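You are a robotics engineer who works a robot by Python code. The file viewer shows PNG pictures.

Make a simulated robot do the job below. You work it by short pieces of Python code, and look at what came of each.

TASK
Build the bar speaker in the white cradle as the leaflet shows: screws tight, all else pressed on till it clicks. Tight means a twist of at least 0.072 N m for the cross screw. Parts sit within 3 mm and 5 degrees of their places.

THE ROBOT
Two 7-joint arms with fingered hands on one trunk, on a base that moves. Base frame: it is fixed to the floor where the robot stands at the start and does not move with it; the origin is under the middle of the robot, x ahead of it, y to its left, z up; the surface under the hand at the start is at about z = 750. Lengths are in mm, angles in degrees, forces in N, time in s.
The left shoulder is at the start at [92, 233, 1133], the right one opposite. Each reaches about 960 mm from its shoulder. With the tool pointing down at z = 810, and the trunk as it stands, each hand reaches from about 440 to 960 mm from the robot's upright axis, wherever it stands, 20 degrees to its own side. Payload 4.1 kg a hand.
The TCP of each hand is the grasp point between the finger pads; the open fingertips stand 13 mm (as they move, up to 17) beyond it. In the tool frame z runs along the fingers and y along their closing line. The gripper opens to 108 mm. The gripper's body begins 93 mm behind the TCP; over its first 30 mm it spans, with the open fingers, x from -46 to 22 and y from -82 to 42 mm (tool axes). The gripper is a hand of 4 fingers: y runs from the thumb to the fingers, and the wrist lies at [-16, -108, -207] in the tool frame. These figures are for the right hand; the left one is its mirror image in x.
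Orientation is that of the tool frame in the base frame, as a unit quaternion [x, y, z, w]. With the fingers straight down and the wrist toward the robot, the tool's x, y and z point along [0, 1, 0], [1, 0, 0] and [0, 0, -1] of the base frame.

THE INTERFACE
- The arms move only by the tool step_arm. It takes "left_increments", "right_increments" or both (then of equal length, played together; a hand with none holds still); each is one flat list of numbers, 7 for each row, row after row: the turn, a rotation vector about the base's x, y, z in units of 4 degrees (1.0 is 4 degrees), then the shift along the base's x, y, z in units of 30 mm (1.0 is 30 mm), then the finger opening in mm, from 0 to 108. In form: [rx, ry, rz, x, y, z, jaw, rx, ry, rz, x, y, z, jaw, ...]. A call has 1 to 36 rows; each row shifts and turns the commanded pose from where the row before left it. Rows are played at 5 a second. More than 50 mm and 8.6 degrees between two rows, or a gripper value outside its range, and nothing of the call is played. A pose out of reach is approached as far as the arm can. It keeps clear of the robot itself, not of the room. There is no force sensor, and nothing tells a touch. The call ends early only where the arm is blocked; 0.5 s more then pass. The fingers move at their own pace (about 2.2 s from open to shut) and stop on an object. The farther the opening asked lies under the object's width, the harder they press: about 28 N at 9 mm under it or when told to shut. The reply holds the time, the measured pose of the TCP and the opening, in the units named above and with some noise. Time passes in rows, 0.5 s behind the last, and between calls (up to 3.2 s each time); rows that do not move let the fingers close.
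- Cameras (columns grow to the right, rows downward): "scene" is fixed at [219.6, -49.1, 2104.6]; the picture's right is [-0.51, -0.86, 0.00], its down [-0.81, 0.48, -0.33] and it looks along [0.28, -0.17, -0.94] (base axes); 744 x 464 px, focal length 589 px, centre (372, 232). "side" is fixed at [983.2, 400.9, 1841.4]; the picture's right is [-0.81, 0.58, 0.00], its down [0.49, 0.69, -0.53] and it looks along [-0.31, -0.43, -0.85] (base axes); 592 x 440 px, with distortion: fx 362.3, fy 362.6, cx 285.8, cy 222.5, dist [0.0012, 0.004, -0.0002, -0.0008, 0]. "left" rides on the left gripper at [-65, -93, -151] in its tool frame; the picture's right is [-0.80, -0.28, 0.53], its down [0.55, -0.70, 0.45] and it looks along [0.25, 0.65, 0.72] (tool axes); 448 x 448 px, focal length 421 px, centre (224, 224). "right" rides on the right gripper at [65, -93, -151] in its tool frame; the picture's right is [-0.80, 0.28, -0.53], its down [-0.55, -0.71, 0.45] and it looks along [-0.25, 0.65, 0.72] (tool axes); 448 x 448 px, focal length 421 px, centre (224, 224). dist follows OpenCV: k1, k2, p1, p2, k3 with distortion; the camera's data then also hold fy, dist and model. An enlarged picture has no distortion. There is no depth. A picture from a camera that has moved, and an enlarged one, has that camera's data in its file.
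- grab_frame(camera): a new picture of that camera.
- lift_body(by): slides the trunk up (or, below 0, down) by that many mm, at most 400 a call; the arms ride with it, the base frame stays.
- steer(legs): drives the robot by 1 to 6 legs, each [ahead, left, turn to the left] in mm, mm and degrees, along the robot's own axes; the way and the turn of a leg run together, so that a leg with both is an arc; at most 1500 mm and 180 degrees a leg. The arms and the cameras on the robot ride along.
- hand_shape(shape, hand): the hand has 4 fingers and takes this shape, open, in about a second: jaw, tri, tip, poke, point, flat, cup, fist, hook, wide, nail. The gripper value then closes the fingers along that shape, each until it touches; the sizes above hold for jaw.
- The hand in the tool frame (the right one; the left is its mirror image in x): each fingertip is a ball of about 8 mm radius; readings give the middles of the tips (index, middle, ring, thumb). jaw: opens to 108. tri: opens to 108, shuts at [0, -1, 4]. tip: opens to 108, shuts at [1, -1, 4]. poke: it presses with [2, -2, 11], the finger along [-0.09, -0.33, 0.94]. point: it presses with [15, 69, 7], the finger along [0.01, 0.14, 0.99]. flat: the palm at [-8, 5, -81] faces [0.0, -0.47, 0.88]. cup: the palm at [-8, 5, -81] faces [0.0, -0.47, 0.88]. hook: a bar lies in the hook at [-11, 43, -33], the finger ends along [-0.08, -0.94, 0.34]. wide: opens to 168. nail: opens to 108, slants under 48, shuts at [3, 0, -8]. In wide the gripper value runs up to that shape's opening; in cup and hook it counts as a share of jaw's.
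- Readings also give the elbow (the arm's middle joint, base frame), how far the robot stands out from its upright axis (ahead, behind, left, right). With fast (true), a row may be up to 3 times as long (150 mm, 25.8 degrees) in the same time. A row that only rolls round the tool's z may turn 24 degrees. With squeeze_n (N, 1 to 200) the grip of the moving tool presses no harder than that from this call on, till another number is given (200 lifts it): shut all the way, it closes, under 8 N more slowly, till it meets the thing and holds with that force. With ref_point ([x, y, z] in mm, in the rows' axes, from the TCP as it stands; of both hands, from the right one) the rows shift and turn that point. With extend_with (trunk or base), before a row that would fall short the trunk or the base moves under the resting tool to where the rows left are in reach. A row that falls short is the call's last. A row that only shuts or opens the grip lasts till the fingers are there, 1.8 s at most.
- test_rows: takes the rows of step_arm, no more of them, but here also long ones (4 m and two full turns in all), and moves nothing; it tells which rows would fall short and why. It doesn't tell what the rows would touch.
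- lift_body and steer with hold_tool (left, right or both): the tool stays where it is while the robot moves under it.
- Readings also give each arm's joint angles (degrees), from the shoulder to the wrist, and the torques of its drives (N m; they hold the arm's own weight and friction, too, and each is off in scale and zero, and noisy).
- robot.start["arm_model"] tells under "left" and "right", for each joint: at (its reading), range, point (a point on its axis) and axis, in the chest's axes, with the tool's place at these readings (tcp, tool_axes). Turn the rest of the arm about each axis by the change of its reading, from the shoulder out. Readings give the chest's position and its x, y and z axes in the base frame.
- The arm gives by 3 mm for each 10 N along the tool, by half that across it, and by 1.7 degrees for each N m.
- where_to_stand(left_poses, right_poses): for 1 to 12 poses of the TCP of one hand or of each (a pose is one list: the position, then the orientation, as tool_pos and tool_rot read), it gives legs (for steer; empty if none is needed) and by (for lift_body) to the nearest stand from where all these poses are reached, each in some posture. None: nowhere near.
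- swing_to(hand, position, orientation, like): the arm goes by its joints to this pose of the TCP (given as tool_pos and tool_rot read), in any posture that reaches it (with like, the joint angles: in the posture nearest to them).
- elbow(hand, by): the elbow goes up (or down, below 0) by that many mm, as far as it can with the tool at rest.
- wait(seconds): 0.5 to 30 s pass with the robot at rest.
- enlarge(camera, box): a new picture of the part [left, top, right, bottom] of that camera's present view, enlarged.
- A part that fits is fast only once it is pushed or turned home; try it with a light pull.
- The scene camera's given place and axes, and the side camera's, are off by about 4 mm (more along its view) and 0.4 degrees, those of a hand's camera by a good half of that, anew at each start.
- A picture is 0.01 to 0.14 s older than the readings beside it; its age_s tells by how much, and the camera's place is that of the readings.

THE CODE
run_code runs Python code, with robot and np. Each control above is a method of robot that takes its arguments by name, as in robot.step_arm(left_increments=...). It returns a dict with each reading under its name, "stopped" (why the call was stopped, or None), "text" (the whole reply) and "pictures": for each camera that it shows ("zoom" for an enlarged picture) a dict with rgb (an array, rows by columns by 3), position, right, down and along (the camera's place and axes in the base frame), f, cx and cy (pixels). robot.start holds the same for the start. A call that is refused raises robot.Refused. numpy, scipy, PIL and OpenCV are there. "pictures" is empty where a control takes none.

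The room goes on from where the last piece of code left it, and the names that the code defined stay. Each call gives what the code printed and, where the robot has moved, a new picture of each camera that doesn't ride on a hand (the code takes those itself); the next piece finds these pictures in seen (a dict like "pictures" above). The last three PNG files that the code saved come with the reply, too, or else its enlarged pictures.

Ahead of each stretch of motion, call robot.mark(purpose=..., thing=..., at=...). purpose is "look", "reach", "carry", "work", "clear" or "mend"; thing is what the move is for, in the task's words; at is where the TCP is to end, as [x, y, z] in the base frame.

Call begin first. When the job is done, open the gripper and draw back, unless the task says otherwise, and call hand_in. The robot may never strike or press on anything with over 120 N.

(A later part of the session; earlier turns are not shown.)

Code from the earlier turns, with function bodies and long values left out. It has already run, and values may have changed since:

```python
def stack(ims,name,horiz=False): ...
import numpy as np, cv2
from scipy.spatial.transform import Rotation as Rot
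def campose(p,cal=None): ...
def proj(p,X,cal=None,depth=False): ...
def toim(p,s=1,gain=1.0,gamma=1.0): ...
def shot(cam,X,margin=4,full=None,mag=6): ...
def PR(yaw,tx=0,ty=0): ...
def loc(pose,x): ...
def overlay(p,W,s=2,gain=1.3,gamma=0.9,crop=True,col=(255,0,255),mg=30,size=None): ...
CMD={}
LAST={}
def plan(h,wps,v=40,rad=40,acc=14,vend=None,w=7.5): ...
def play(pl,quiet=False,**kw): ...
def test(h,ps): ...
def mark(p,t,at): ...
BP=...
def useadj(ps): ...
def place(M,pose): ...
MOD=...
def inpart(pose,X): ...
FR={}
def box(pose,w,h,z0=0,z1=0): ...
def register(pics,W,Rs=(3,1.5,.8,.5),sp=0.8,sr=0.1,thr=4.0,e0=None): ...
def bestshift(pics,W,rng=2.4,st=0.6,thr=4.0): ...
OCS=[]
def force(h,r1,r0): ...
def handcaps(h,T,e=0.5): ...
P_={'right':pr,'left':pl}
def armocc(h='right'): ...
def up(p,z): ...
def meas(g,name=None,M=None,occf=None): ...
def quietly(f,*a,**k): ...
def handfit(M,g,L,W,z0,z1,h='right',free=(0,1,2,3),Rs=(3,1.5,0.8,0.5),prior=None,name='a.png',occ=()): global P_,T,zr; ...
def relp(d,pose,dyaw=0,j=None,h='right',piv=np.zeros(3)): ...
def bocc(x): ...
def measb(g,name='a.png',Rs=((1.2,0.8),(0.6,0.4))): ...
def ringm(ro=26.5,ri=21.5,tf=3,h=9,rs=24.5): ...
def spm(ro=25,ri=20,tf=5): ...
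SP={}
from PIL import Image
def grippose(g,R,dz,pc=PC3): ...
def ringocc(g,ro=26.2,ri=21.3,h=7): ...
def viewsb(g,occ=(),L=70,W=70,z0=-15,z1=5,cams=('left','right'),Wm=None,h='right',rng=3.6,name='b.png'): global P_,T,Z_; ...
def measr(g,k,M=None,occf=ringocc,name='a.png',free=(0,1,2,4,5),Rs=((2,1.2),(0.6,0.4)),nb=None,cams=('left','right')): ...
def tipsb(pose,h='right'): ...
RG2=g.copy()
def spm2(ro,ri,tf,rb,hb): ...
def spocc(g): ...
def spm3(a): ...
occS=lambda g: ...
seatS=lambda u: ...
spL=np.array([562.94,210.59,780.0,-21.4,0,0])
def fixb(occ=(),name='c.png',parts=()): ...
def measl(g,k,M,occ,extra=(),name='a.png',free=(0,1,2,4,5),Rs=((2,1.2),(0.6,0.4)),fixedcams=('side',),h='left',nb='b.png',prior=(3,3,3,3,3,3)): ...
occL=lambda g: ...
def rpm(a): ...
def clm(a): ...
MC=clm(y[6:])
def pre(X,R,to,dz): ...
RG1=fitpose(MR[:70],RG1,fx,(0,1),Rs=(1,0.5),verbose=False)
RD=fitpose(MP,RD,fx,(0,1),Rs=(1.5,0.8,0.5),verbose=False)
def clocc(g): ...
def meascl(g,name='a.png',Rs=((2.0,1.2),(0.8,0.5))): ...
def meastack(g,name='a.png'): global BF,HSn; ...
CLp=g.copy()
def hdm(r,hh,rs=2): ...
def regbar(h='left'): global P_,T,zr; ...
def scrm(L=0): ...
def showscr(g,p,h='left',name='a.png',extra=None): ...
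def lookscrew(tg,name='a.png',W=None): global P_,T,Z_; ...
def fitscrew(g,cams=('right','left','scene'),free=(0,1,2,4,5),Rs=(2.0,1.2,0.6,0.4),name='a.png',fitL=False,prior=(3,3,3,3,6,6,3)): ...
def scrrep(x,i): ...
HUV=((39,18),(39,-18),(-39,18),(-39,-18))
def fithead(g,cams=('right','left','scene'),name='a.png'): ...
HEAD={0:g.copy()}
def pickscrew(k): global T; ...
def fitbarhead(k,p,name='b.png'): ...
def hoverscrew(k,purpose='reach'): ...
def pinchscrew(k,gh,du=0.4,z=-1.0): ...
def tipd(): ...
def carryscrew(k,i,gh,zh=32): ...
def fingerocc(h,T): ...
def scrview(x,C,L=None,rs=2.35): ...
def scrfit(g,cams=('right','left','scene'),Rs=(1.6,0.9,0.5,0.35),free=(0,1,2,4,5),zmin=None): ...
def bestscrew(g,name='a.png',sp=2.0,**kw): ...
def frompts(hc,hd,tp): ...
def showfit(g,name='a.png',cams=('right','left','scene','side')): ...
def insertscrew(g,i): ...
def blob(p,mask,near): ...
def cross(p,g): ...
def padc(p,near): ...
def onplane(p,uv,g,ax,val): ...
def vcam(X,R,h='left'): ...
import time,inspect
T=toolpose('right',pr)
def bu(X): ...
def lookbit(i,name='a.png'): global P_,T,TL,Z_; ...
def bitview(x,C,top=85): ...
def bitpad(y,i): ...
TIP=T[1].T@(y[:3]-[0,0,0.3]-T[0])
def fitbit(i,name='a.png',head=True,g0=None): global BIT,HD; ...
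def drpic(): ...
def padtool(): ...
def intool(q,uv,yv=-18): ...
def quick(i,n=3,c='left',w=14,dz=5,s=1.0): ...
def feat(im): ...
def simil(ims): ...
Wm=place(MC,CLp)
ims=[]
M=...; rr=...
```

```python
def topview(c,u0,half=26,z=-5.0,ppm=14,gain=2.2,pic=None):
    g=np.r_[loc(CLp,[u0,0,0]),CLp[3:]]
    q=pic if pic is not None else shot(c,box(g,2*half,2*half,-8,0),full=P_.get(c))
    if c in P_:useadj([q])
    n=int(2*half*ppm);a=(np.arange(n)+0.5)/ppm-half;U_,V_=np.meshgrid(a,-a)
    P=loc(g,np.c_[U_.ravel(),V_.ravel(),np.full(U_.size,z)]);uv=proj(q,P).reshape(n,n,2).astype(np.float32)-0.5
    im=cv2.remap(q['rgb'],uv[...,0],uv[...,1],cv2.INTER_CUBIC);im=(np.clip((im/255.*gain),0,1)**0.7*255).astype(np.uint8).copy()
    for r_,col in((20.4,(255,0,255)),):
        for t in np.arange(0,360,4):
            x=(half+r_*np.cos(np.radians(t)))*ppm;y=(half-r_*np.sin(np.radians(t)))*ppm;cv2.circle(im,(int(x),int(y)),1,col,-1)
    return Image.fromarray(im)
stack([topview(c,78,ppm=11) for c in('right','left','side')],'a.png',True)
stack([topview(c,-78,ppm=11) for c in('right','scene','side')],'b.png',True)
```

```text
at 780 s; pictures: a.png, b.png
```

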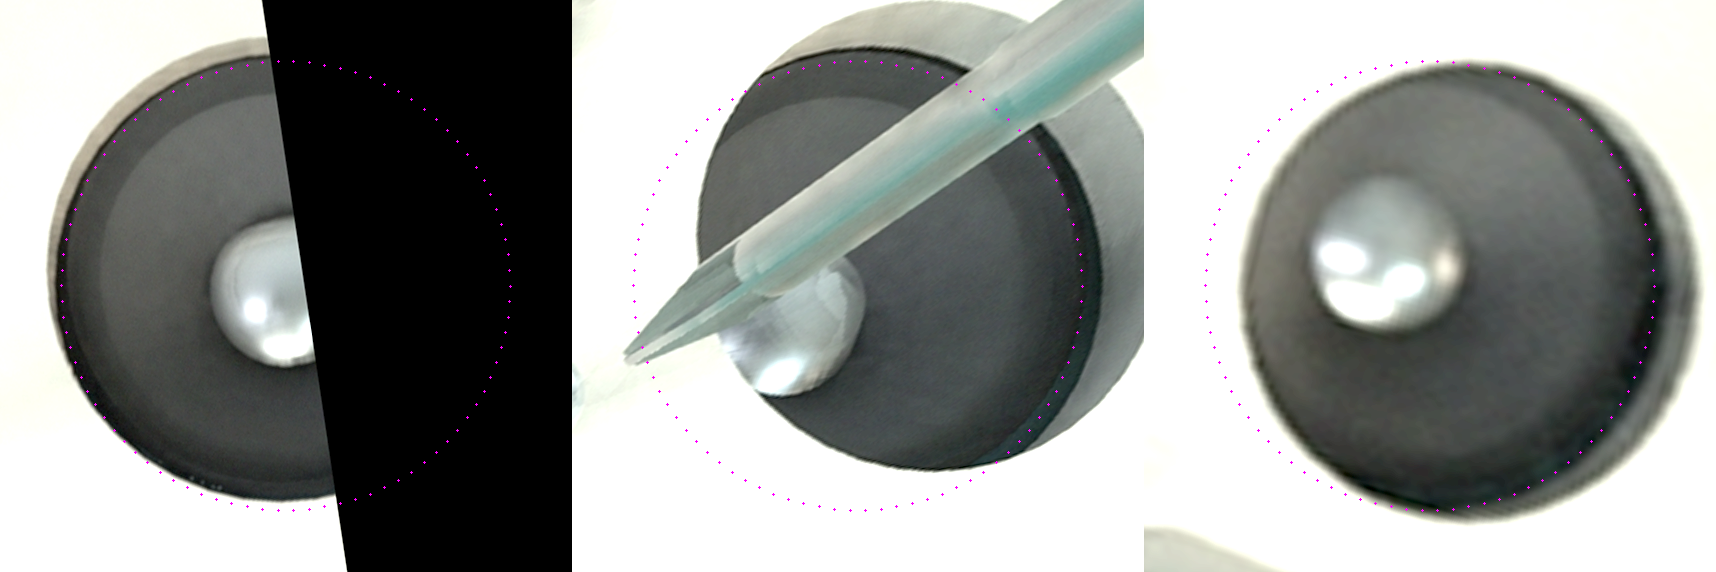

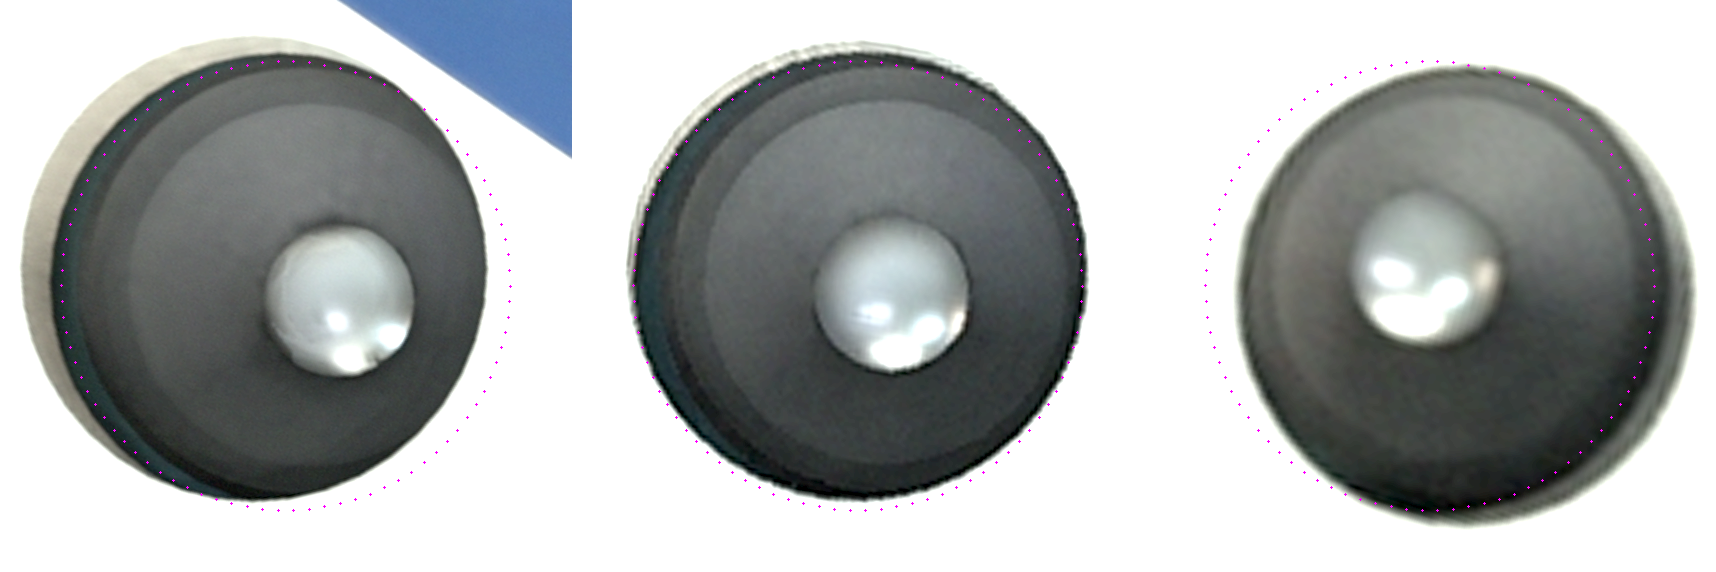

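```python
def spk(u0,cams,g0=None,name=None):
    g=np.r_[loc(CLp,[u0,0,0]),CLp[3:]];vs=[]
    for c in cams:
        q=shot(c,box(g,48,48,-15,0),full=P_.get(c))
        if c in P_:useadj([q])
        else:
            pics=[shot(c,box(CLp,245,66,-12,2))];OCS[:]=handcaps('left',TL,1)+handcaps('right',T,1)+[(T[0]+T[1]@TIP,T[0],24)]
            e=quietly(register,pics,place(MC,CLp),Rs=(2,1.0,0.6),sp=1.5,e0=bestshift(pics,place(MC,CLp),rng=2.4,st=0.6));q=pics[0]
        vs.append(q)
    return g,vs
out={}
for u0,cams,pts in((-78,('right','scene','side'),((340,300),(321,295),(284,270))),(78,('right','left','side'),((287,291),(218,320),(244,254)))):
    g=np.r_[loc(CLp,[u0,0,0]),CLp[3:]];A=[];b=[]
    for c,pt in zip(cams,pts):
        C=inpart(g,campose(Z_['s'][c])[0]);m=np.array([pt[0]/11-26,26-pt[1]/11]);k=(C[:2]-m)/(C[2]+5)
        A+=[[1,0,k[0]],[0,1,k[1]]];b+=list(m)
    x,res,_,_=np.linalg.lstsq(np.array(A),np.array(b),rcond=None);print(u0,x.round(2),(np.array(A)@x-b).round(2))
```

```text
-78 [2.35 0.24 4.72] [ 0.15  0.05 -0.22 -0.01  0.06 -0.04]
78 [-0.33  1.3   4.8 ] [ 0.12  0.25 -0.38  0.17  0.26 -0.42]
at 780 s; pictures: none, as the robot has not moved
```

```python
TIP=np.array([1.55,0.48,161.3])
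y,hd=fitbit(1,'a.png',g0=HEAD[1]-[0,0,3.6,0,0,0])
TIP=T[1].T@(y[:3]-T[0]);print(TIP,CMD['right'][0],T[0])
y0,hd0=fitbit(0,None) if 0 else (None,None)
```

```text
head in hole [-0.13  0.91  3.8 ] tip in hole [ 0.28 -1.19  9.77] tilt [0.6  0.05] tip in tool [  1.62   0.46 161.64]
[  1.62   0.46 161.64] [ 494.23 -105.05 1002.3 ] [ 494.63 -105.29 1001.58]
at 780 s; pictures: a.png
```

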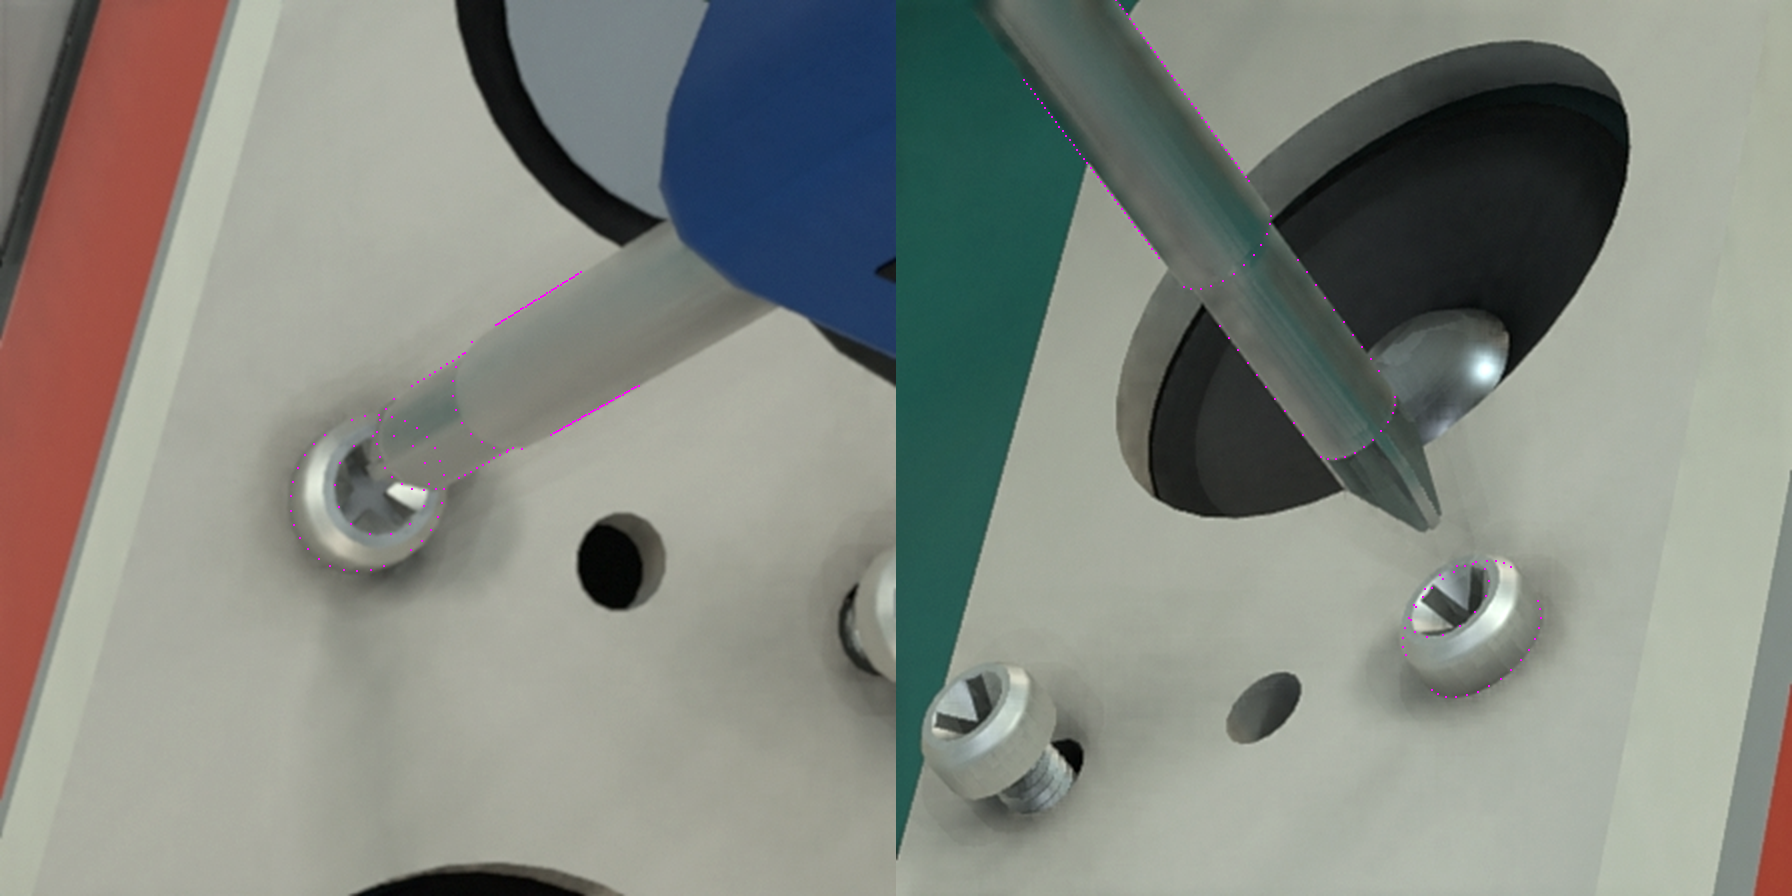

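```python
def hop(i,z=2.2,lift=6,comp=(0,0)):
    X,R,J=CMD['right'];tip=BIT[:3];d=HEAD[i][:3]+[0,0,z]+PR(-21.38)@np.r_[comp,0]-tip
    zt=max(d[2],0)+lift
    ps=plan('right',[(X+[d[0]*0.08,d[1]*0.08,zt],R,0),(X+[d[0]*0.95,d[1]*0.95,zt],R,0),(X+d,R,0)],v=16,rad=6,acc=10)
    t=test('right',ps);assert 'every row is in reach' in str(t),t
    print([inpart(CLp,tip+p[0]-X).round(1).tolist() for p in ps])
    mark('reach','cross screw',X+d);return play({'right':ps},True)
r=hop(0,comp=(0,-0.3));r0=dict(LAST)
lookbit(0);y,hd=fitbit(0)
```

```text
[[39.3, -13.9, 15.8], [39.2, -0.0, 15.9], [39.2, 13.9, 15.8], [39.1, 18.6, 9.8]]
reg [-0.02 -0.02 -0.03  0.96 -1.19 -0.76] 326 / 337
reg [-0.03  0.01  0.01  0.17  0.56  0.68] 291 / 295
tip vs head [-0.38 -0.16  2.51]
head in hole [-0.21  0.84  7.76] tip in hole [-0.38  1.11  9.83] tilt [ 0.96 -0.47] tip in tool [  1.25   0.64 161.9 ]
at 781 s; pictures: scene, side, a.png
```

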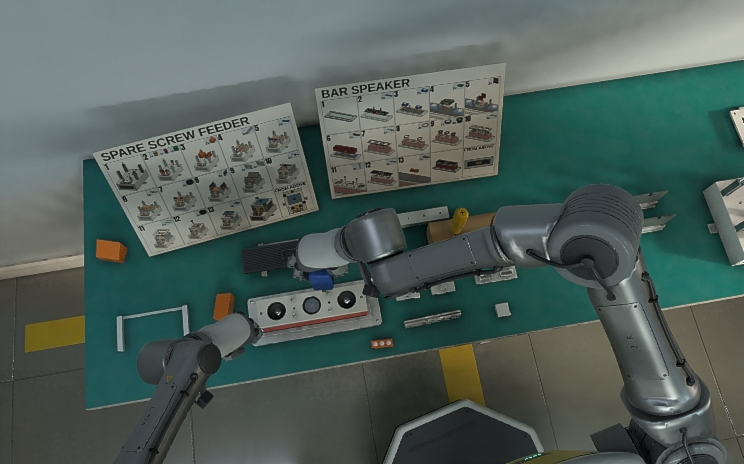

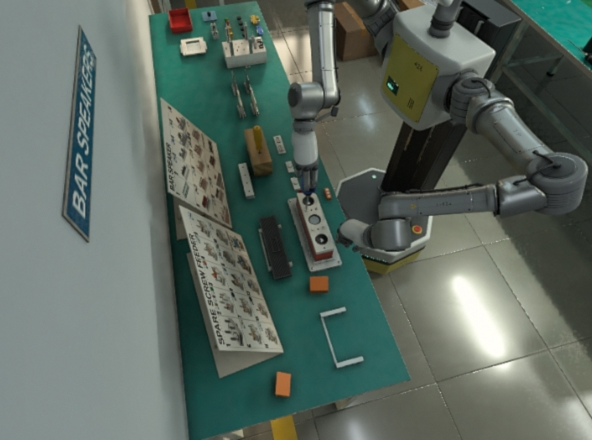

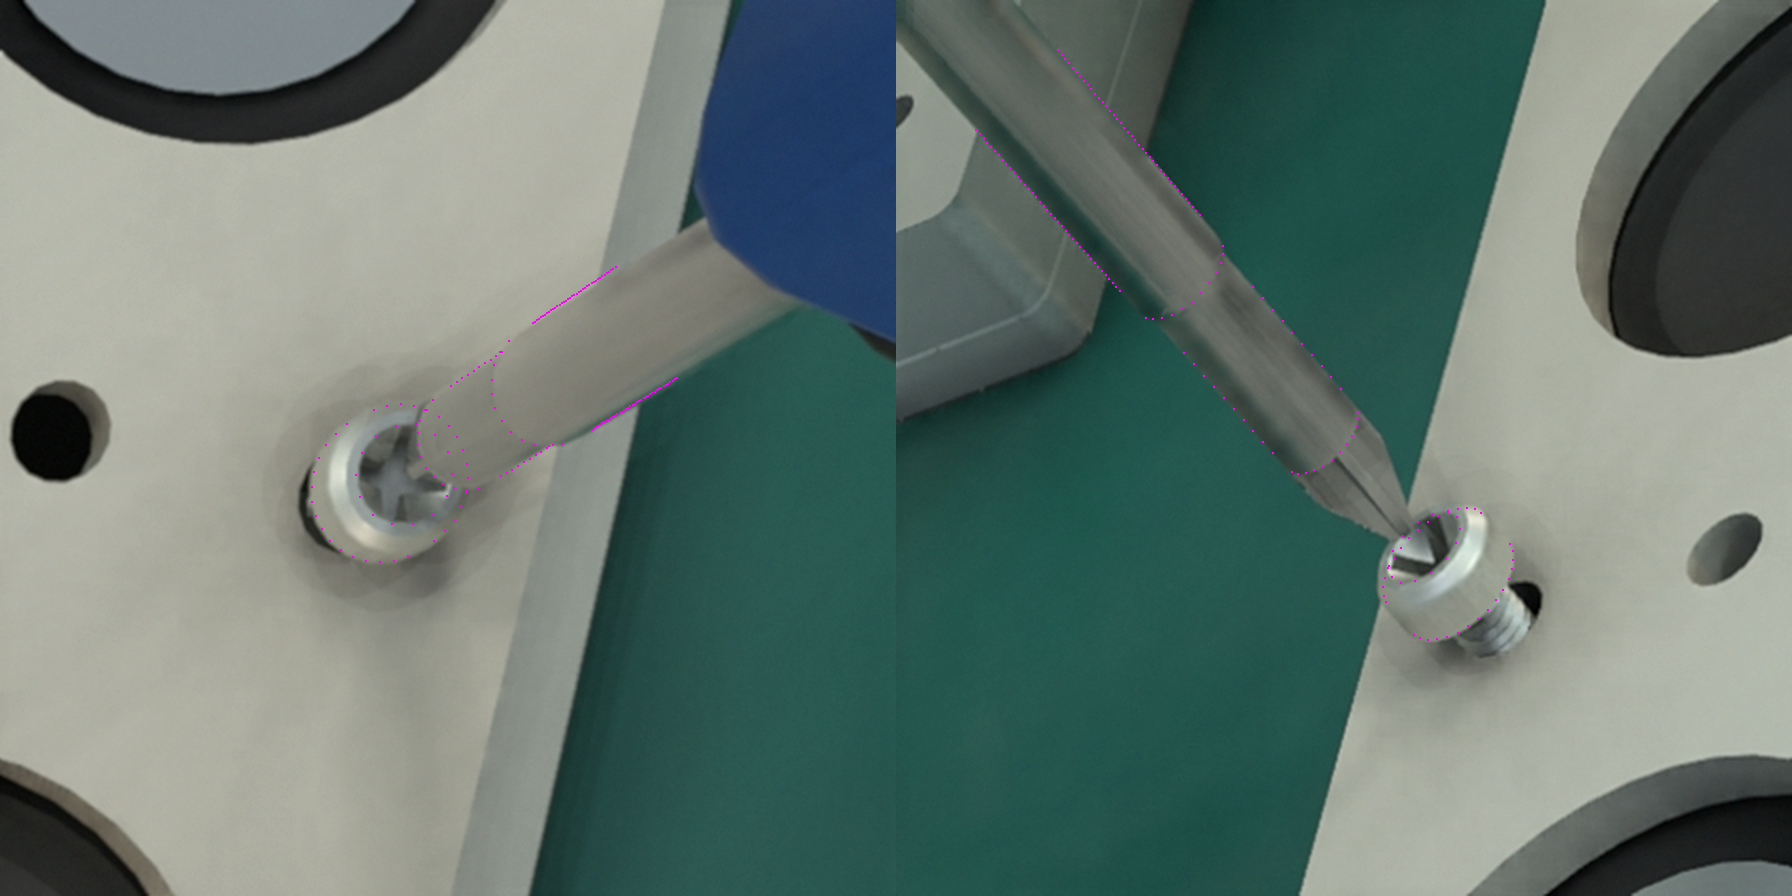

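```python
import re
def simt(r):
    m=re.search(r'(\d+\.?\d*) s',r['text']);return r.get('time',r.get('t',m.group(1) if m else None))
print([k for k in LAST if 'time' in k or k=='t'])
def mkwatch(i,c='left',w=22):
    p=P_[c];tg=HD;uv=proj(p,tg[:3]-[0,0,3]);b=[int(uv[0])-w,int(uv[1])-w,int(uv[0])+w,int(uv[1])+w]
    get=lambda:robot.enlarge(camera=c,box=b)['pictures']['zoom']
    q0=get();q0['cam']=c;useadj([q0]);C=campose(q0)[0];d=(C-tg[:3])[:2];d=np.r_[d/np.linalg.norm(d),0]
    a=proj(q0,tg[:3]+4.0*d-[0,0,2.0]);ax=proj(q0,tg[:3]+4.0*d-[0,0,3.0])-a;x0,y0=a.astype(int);h=int(3.0*np.linalg.norm(ax)/0.7)
    g=lambda q:cv2.GaussianBlur(q['rgb'].astype(np.float32).mean(2),(0,0),1.5);t=g(q0)[y0-h:y0+h,x0-h:x0+h]
    def look():
        q=get();m=cv2.matchTemplate(g(q),t,cv2.TM_CCOEFF_NORMED);zs=np.arange(-1,5,0.05);best=None
        for z in zs:
            cx,cy=(np.array([x0-h,y0-h])+ax*z).round().astype(int);v=m[cy-8:cy+9,cx-8:cx+9];j=np.unravel_index(v.argmax(),v.shape)
            if best is None or v.max()>best[0]:best=(v.max(),np.array([cx-8+j[1],cy-8+j[0]]))
        dz=float((best[1]-[x0-h,y0-h])@ax/(ax@ax));return round(dz,2),round(float(best[0]),2),q
    return look
def drive(i,lat,first=6.0,final=15.0,hold=5,maxn=30,watch='left'):
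    global FR
    look=mkwatch(i,watch);X,R,J=CMD['right'];X=X+PR(-21.38)@np.r_[lat,0];gap=BIT[2]-HD[2]+2.9;FR=[];r0=dict(LAST)
    mark('work','cross screw',X-[0,0,gap+3.6])
    play({'right':[(X-[0,0,z],R,0) for z in (gap*0.4,gap*0.8,gap+first*0.25,gap+first*0.65,gap+first)]},True);print('F',force('right',LAST,r0).round(1))
    t0=time.time()
    for k in range(maxn):
        dz,sc,q=look();FR.append((dz,sc,q))
        if dz>=1.7:break
    print('run',[(a,b) for a,b,_ in FR])
    if dz<1.7:return False
    play({'right':[(X-[0,0,gap+first+(final-first)*f],R,0) for f in [0.25,0.5,0.75,1]+[1]*hold]},True);print('F',force('right',LAST,r0).round(1),LAST['right_tool_pos'])
    n=len(FR)
    for k in range(maxn):
        dz,sc,q=look();FR.append((dz,sc,q))
        if k>=3 and abs(FR[-1][0]-FR[-4][0])<0.12:break
    print('end',[(a,b) for a,b,_ in FR[n:]])
    zc=LAST['right_tool_pos'][2];X1=CMD['right'][0];d=zc+11-X1[2]
    mark('clear','cross screw',X1+[0,0,d]);play({'right':[(X1+[0,0,d*f],R,0) for f in (0.7,1)]},True);return True
ok=drive(0,(0.15,-0.4));print(ok)
def sheet(fr,name,n=12):
    ix=np.unique(np.linspace(0,len(fr)-1,min(n,len(fr))).round().astype(int));ims=[toim(fr[k][2],1,1.2).crop((60,40,380,360)) for k in ix]
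    o=Image.new('RGB',(320*6,320*((len(ims)+5)//6)))
    for k,im in enumerate(ims):o.paste(im,(320*(k%6),320*(k//6)))
    o.save(name)
sheet(FR,'a.png')
```

```text
['t']
F [ -2.1   2.5 -16.3]
run [(0.6, 0.91), (0.6, 0.9), (0.66, 0.91), (0.72, 0.9), (0.92, 0.89), (1.04, 0.9), (1.24, 0.88), (1.3, 0.9), (1.43, 0.88), (1.49, 0.88), (1.62, 0.89), (1.67, 0.87), (1.74, 0.9)]
F [ -4.4   3.6 -27.2] [529.3, -116.7, 992.2]
end [(4.41, 0.68), (4.36, 0.71), (4.34, 0.69), (4.43, 0.68)]
True
at 788 s; pictures: scene, side, a.png
```

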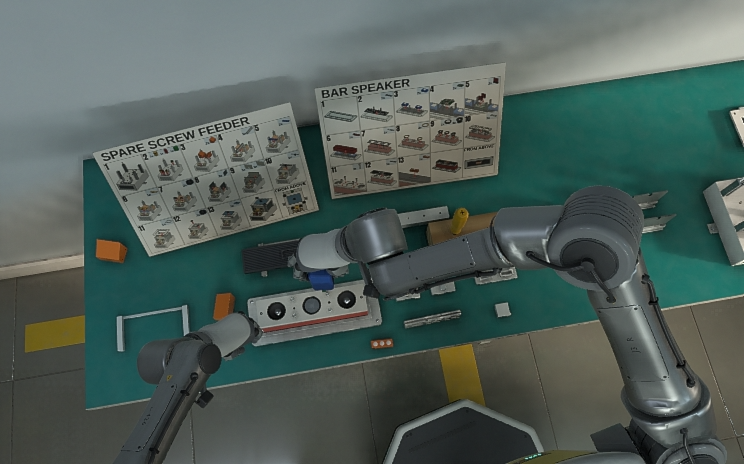

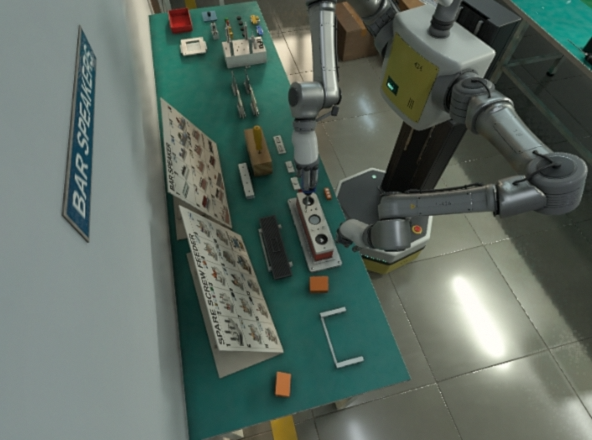

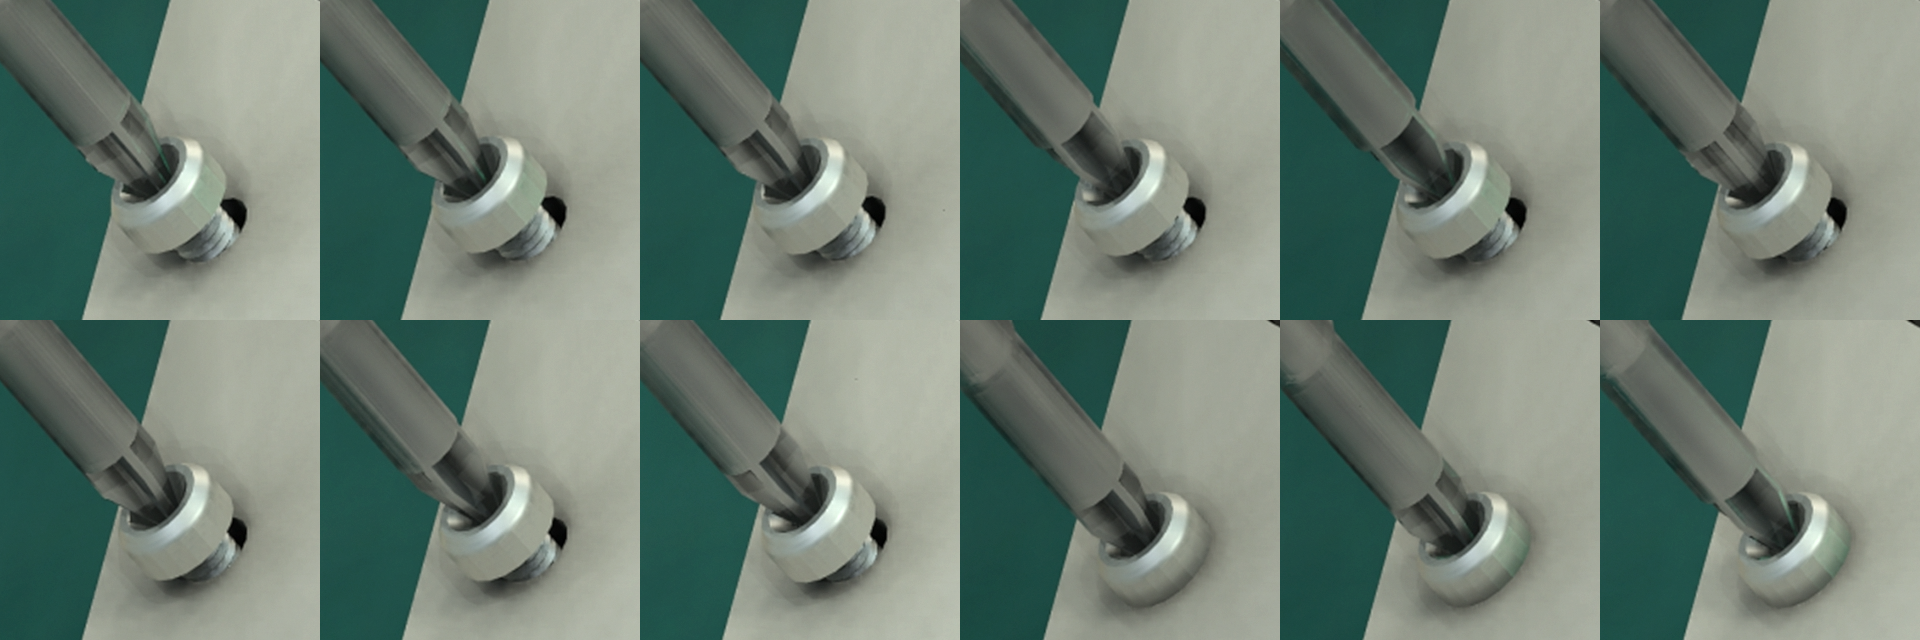

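```python
lookbit(0)
def refit(i,seated=True):
    global TIP
    # slide of the driver along the tool: search the shoulder in the left picture
    zl=Z_['s']['left'];tip=T[0]+T[1]@TIP;g=cv2.GaussianBlur(zl['rgb'].astype(np.float32).mean(2),(0,0),1.2);best=[]
    y,hd=fitbit(i,None,g0=HEAD[i]-[0,0,3.6*seated,0,0,0]);return y,hd
for dz in (0,-1.5,-3):
    T0_=TIP.copy();TIP=TIP+[0,0,dz];y,hd=fitbit(0,None,g0=HEAD[0]-[0,0,3.8,0,0,0]);TIP=T0_
TIP=TIP+[0,0,-1.5];y,hd=fitbit(0,'a.png',g0=HEAD[0]-[0,0,3.8,0,0,0])
stack([topview(c,78,ppm=11) for c in('right','left','side')],'b.png',True)
stack([topview(c,-78,ppm=11) for c in('right','scene','side')],'c.png',True)
```

```text
Traceback (most recent call last):
  File "code483", line 1, in <module>
    lookbit(0)
    ~~~~~~~^^^
  File "code462", line 9, in lookbit
    P_={c:now(c,True) for c in ('right','left')};TL=toolpose('left',P_['left']);T=toolpose('right',P_['right']);Z_={}
          ~~~^^^^^^^^
  File "code44", line 37, in now
    p=_now(h,quiet);handmask(h,p);return p
  File "code30", line 4, in now
    if FR.get(h,(None,))[0]!=LAST['t']:HE[h].append((R.T@(p['position']-X),R.T@rawR(p)))
       ^^^^^^
AttributeError: 'list' object has no attribute 'get'
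at 788 s; pictures: none, as the robot has not moved
```

```python
FRM=FR;FR={}
import types,dis
mine={'Q','X','R','J','d','y','hd','A_','L_','R_','rows','g','vs','A','b','x','res','out','M','rr','v','t','ok','zl','zr','MD','feat','quick','hop','drive','sheet','spk','topview','bu','simil','q','ims','e','tp','zz','ps','r','Wd','Wm','Hh','h_','t_','dz','zc','F','k','c','pc_','hc','tg','Xs','FRM','TL','BIT','HD','TIP'}
def gl(co):
    s=set(i.argval for i in dis.get_instructions(co) if i.opname=='LOAD_GLOBAL')
    for k in co.co_consts:
        if isinstance(k,types.CodeType):s|=gl(k)
    return s
for n_,f_ in list(globals().items()):
    if isinstance(f_,types.FunctionType) and f_.__globals__ is globals():
        u_=gl(f_.__code__)&mine
        if u_:print(n_,u_)
def drive(i,lat,first=6.0,final=15.0,hold=5,maxn=30,watch='left'):
    global FRM
    look=mkwatch(i,watch);X,R,J=CMD['right'];X=X+PR(-21.38)@np.r_[lat,0];gap=BIT[2]-HD[2]+2.9;FRM=[];r0=dict(LAST)
    mark('work','cross screw',X-[0,0,gap+3.6])
    play({'right':[(X-[0,0,z],R,0) for z in (gap*0.4,gap*0.8,gap+first*0.25,gap+first*0.65,gap+first)]},True);print('F',force('right',LAST,r0).round(1))
    for k in range(maxn):
        dz,sc,q=look();FRM.append((dz,sc,q))
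        if dz>=1.7:break
    print('run',[(a,b) for a,b,_ in FRM])
    if dz<1.7:return False
    play({'right':[(X-[0,0,gap+first+(final-first)*f],R,0) for f in [0.25,0.5,0.75,1]+[1]*hold]},True);print('F',force('right',LAST,r0).round(1),LAST['right_tool_pos'])
    n=len(FRM)
    for k in range(maxn):
        dz,sc,q=look();FRM.append((dz,sc,q))
        if k>=3 and abs(FRM[-1][0]-FRM[-4][0])<0.12:break
    print('end',[(a,b) for a,b,_ in FRM[n:]])
    zc=LAST['right_tool_pos'][2];X1=CMD['right'][0];d=zc+11-X1[2]
    mark('clear','cross screw',X1+[0,0,d]);play({'right':[(X1+[0,0,d*f],R,0) for f in (0.7,1)]},True);return True
lookbit(0)
for dz in (0,-1.5,-3):
    T0_=TIP.copy();TIP=TIP+[0,0,dz];y,hd=fitbit(0,None,g0=HEAD[0]-[0,0,3.8,0,0,0]);TIP=T0_
TIP=TIP+[0,0,-1.5];y,hd=fitbit(0,'a.png',g0=HEAD[0]-[0,0,3.8,0,0,0])
stack([topview(c,78,ppm=11) for c in('right','left','side')],'b.png',True)
stack([topview(c,-78,ppm=11) for c in('right','scene','side')],'c.png',True)
```

```text
measure_back {'c'}
batstate {'c'}
batstate2 {'c'}
handfit {'zr'}
regbar {'zr'}
lookbit {'TIP', 'TL'}
bitpad {'vs'}
fitbit {'TIP', 'BIT', 'TL'}
simil {'feat'}
spk {'TIP', 'TL'}
hop {'BIT'}
mkwatch {'HD'}
drive {'HD', 'BIT'}
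reg [-0.04 -0.02  0.01  1.14  0.15 -0.96] 326 / 337
reg [-0.01 -0.02  0.04  1.53  1.34  0.56] 281 / 284
tip vs head [ 0.03 -1.28  3.13]
head in hole [-0.31  0.85  3.79] tip in hole [ 0.41  1.32 11.38] tilt [ 1.37 -0.46] tip in tool [ -0.13   0.57 160.97]
head in hole [-0.31  0.85  3.79] tip in hole [ 0.41  1.31 11.38] tilt [ 1.36 -0.46] tip in tool [ -0.13   0.57 160.97]
head in hole [-0.31  0.85  3.79] tip in hole [ 0.42  1.31 11.48] tilt [ 1.37 -0.47] tip in tool [ -0.13   0.56 160.88]
head in hole [-0.31  0.85  3.79] tip in hole [ 0.41  1.31 11.38] tilt [ 1.36 -0.46] tip in tool [ -0.13   0.57 160.97]
at 788 s; pictures: a.png, b.png, c.png
```

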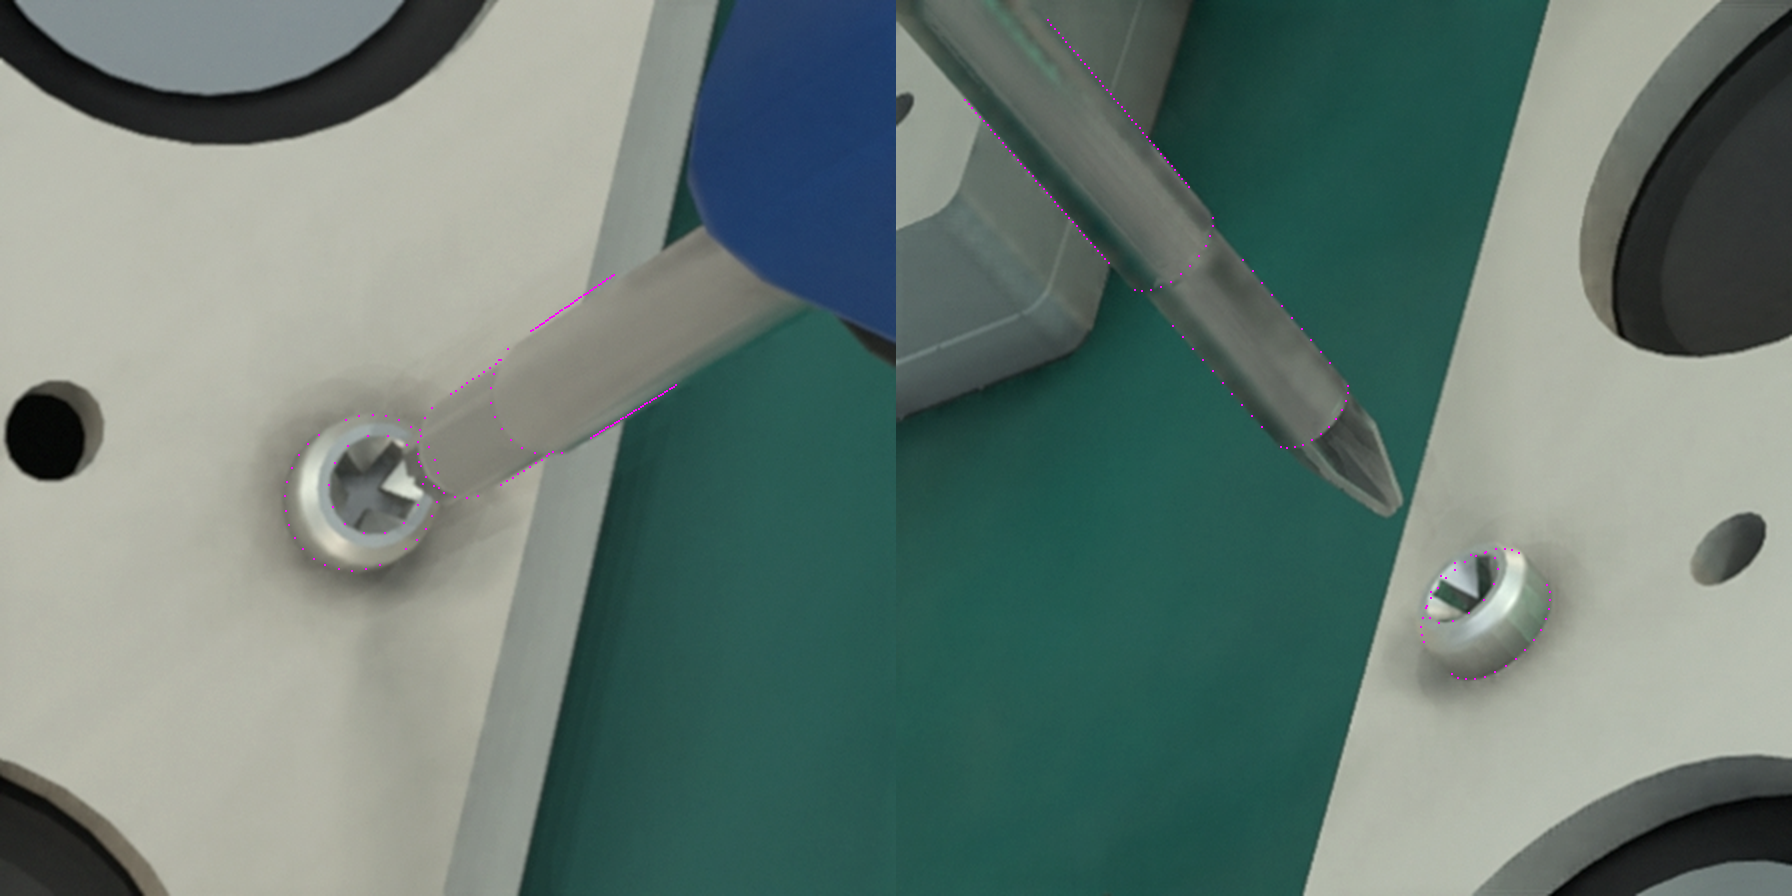

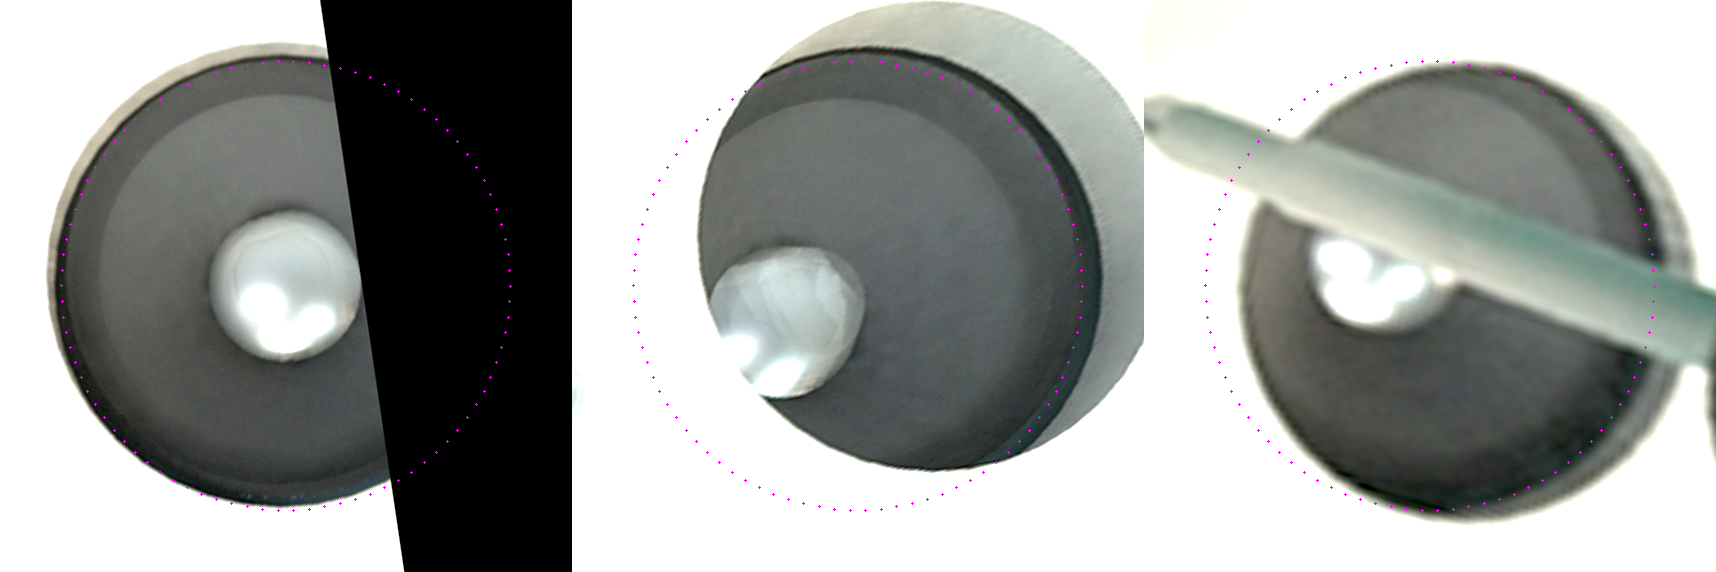

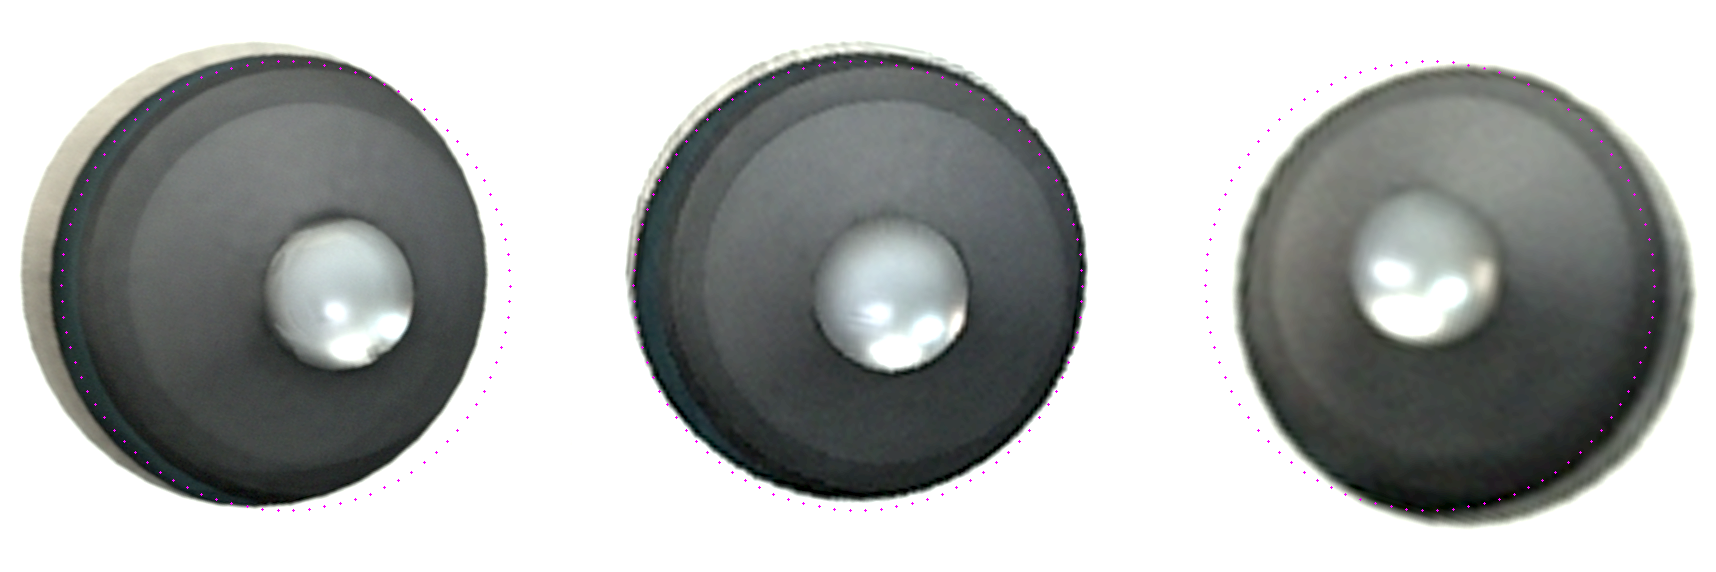

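```python
TIP=T[1].T@(BIT[:3]-T[0])
def headtop(i,c='right',z=3.8,half=6,ppm=36,pic=None,off=(-0.2,0.85)):
    g=np.r_[loc(CLp,[HUV[i][0]+off[0],HUV[i][1]+off[1],0]),CLp[3:]]
    q=pic if pic is not None else shot(c,box(g,12,12,0,8),full=P_.get(c))
    if c in P_ and pic is None:useadj([q])
    n=int(2*half*ppm);a=(np.arange(n)+0.5)/ppm-half;U_,V_=np.meshgrid(a,-a)
    P=loc(g,np.c_[U_.ravel(),V_.ravel(),np.full(U_.size,z)]);uv=proj(q,P).reshape(n,n,2).astype(np.float32)-0.5
    return Image.fromarray(np.clip(cv2.remap(q['rgb'],uv[...,0],uv[...,1],cv2.INTER_CUBIC)*1.2,0,255).astype(np.uint8))
stack([headtop(0),headtop(1),headtop(2,z=7.5),headtop(3,z=7.5)],'a.png',True)
stack([headtop(0,'left'),headtop(1,'left'),headtop(2,'left',z=7.5),headtop(3,'left',z=7.5)],'b.png',True)
```

```text
at 788 s; pictures: a.png, b.png
```

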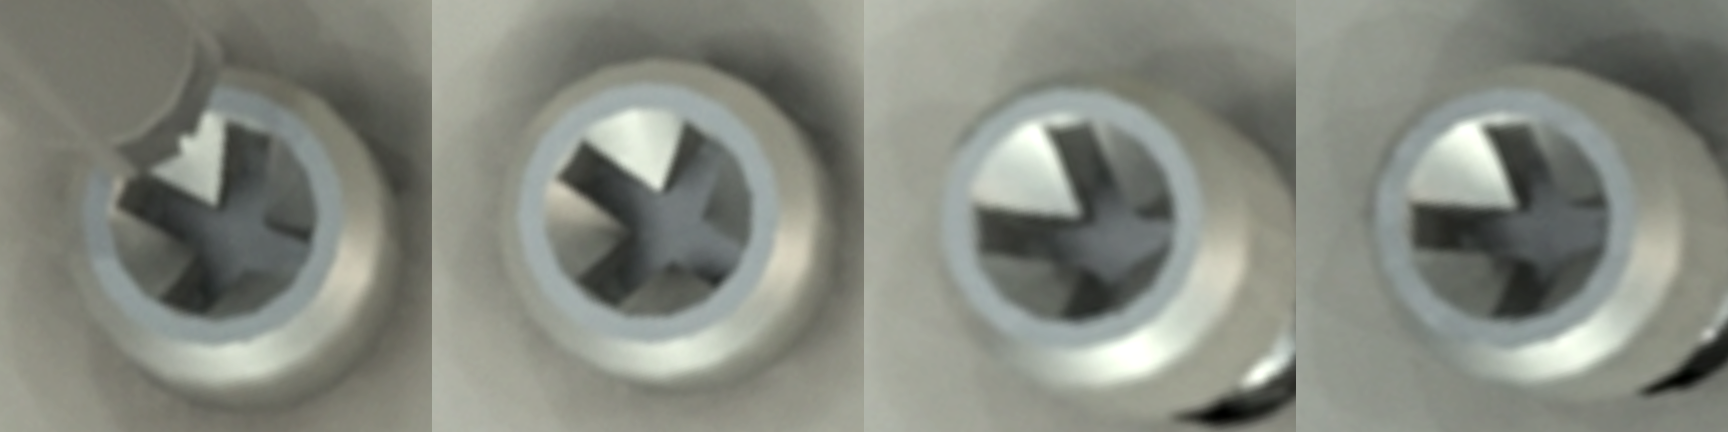

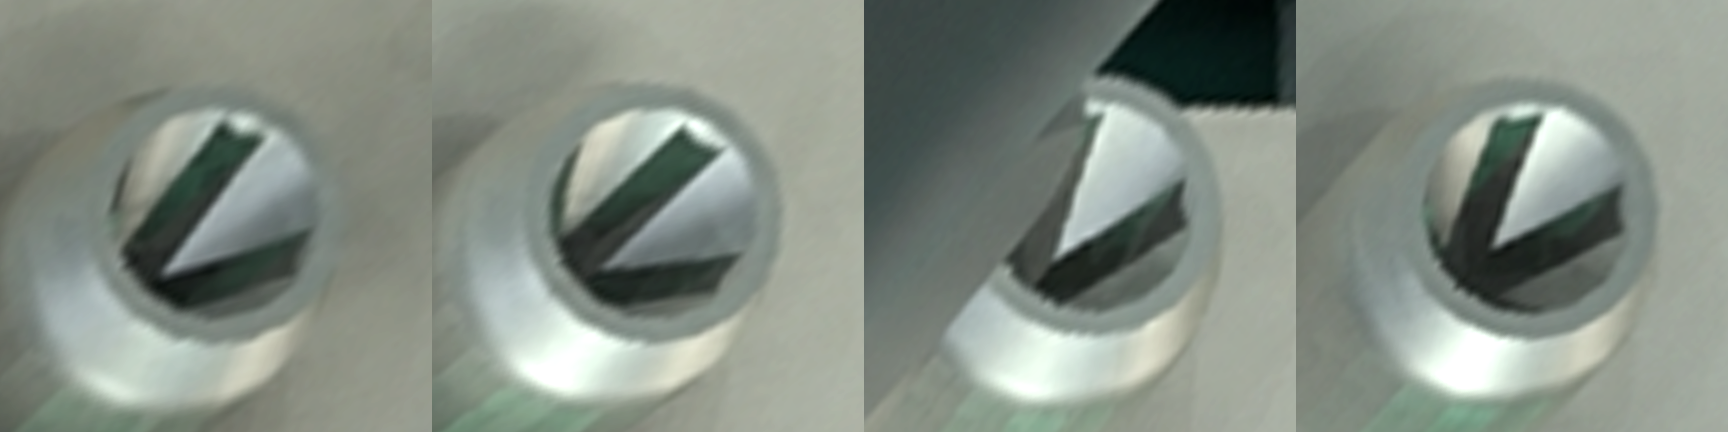

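```python
def hop(i,z=2.2,lift=5,comp=(0,0),level=True):
    X,R,J=CMD['right'];tip=BIT[:3];tg=HEAD[i][:3]+[0,0,z]+PR(-21.38)@np.r_[comp,0];d=tg-tip
    Q=PR(BIT[3],0,0)@PR(*BIT[3:6]).T if level else np.eye(3);Rn=Q@R;Xn=tg+Q@(X-tip);D=Xn-X
    zt=max(d[2],0)+lift;sl=lambda f:Rot.from_rotvec(Rot.from_matrix(Q).as_rotvec()*f).as_matrix()@R
    ps=plan('right',[(X+[D[0]*0.08,D[1]*0.08,zt],sl(0.08),0),(X+[D[0]*0.95,D[1]*0.95,zt],sl(0.95),0),(Xn,Rn,0)],v=20,rad=6,acc=10)
    t=test('right',ps);assert 'every row is in reach' in str(t),t
    print([inpart(CLp,p[0]+p[1]@R.T@(tip-X)).round(1).tolist() for p in ps])
    mark('reach','cross screw',Xn);r=play({'right':ps},True)
    if level:BIT[4:6]=0
    return r
r=hop(3,comp=(0,-0.3));r0=dict(LAST)
lookbit(3);y,hd=fitbit(3)
toim(P_['right'],2,1.2).save('b.png')
```

```text
[[32.4, 16.0, 16.0], [16.7, 8.6, 16.5], [-0.6, 0.4, 16.6], [-17.8, -7.8, 16.7], [-33.5, -15.2, 16.4], [-38.9, -17.8, 9.9]]
reg [-0.01  0.    0.    0.3  -0.02  0.18] 121 / 124
reg [-0.01 -0.02  0.04  1.65  1.45  0.47] 255 / 257
tip vs head [-0.64  0.44  1.41]
head in hole [-0.07  0.77  7.63] tip in hole [-0.81  1.09  8.51] tilt [-0.09  0.37] tip in tool [ -0.3    0.83 161.6 ]
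at 790 s; pictures: scene, side, a.png, b.png
```

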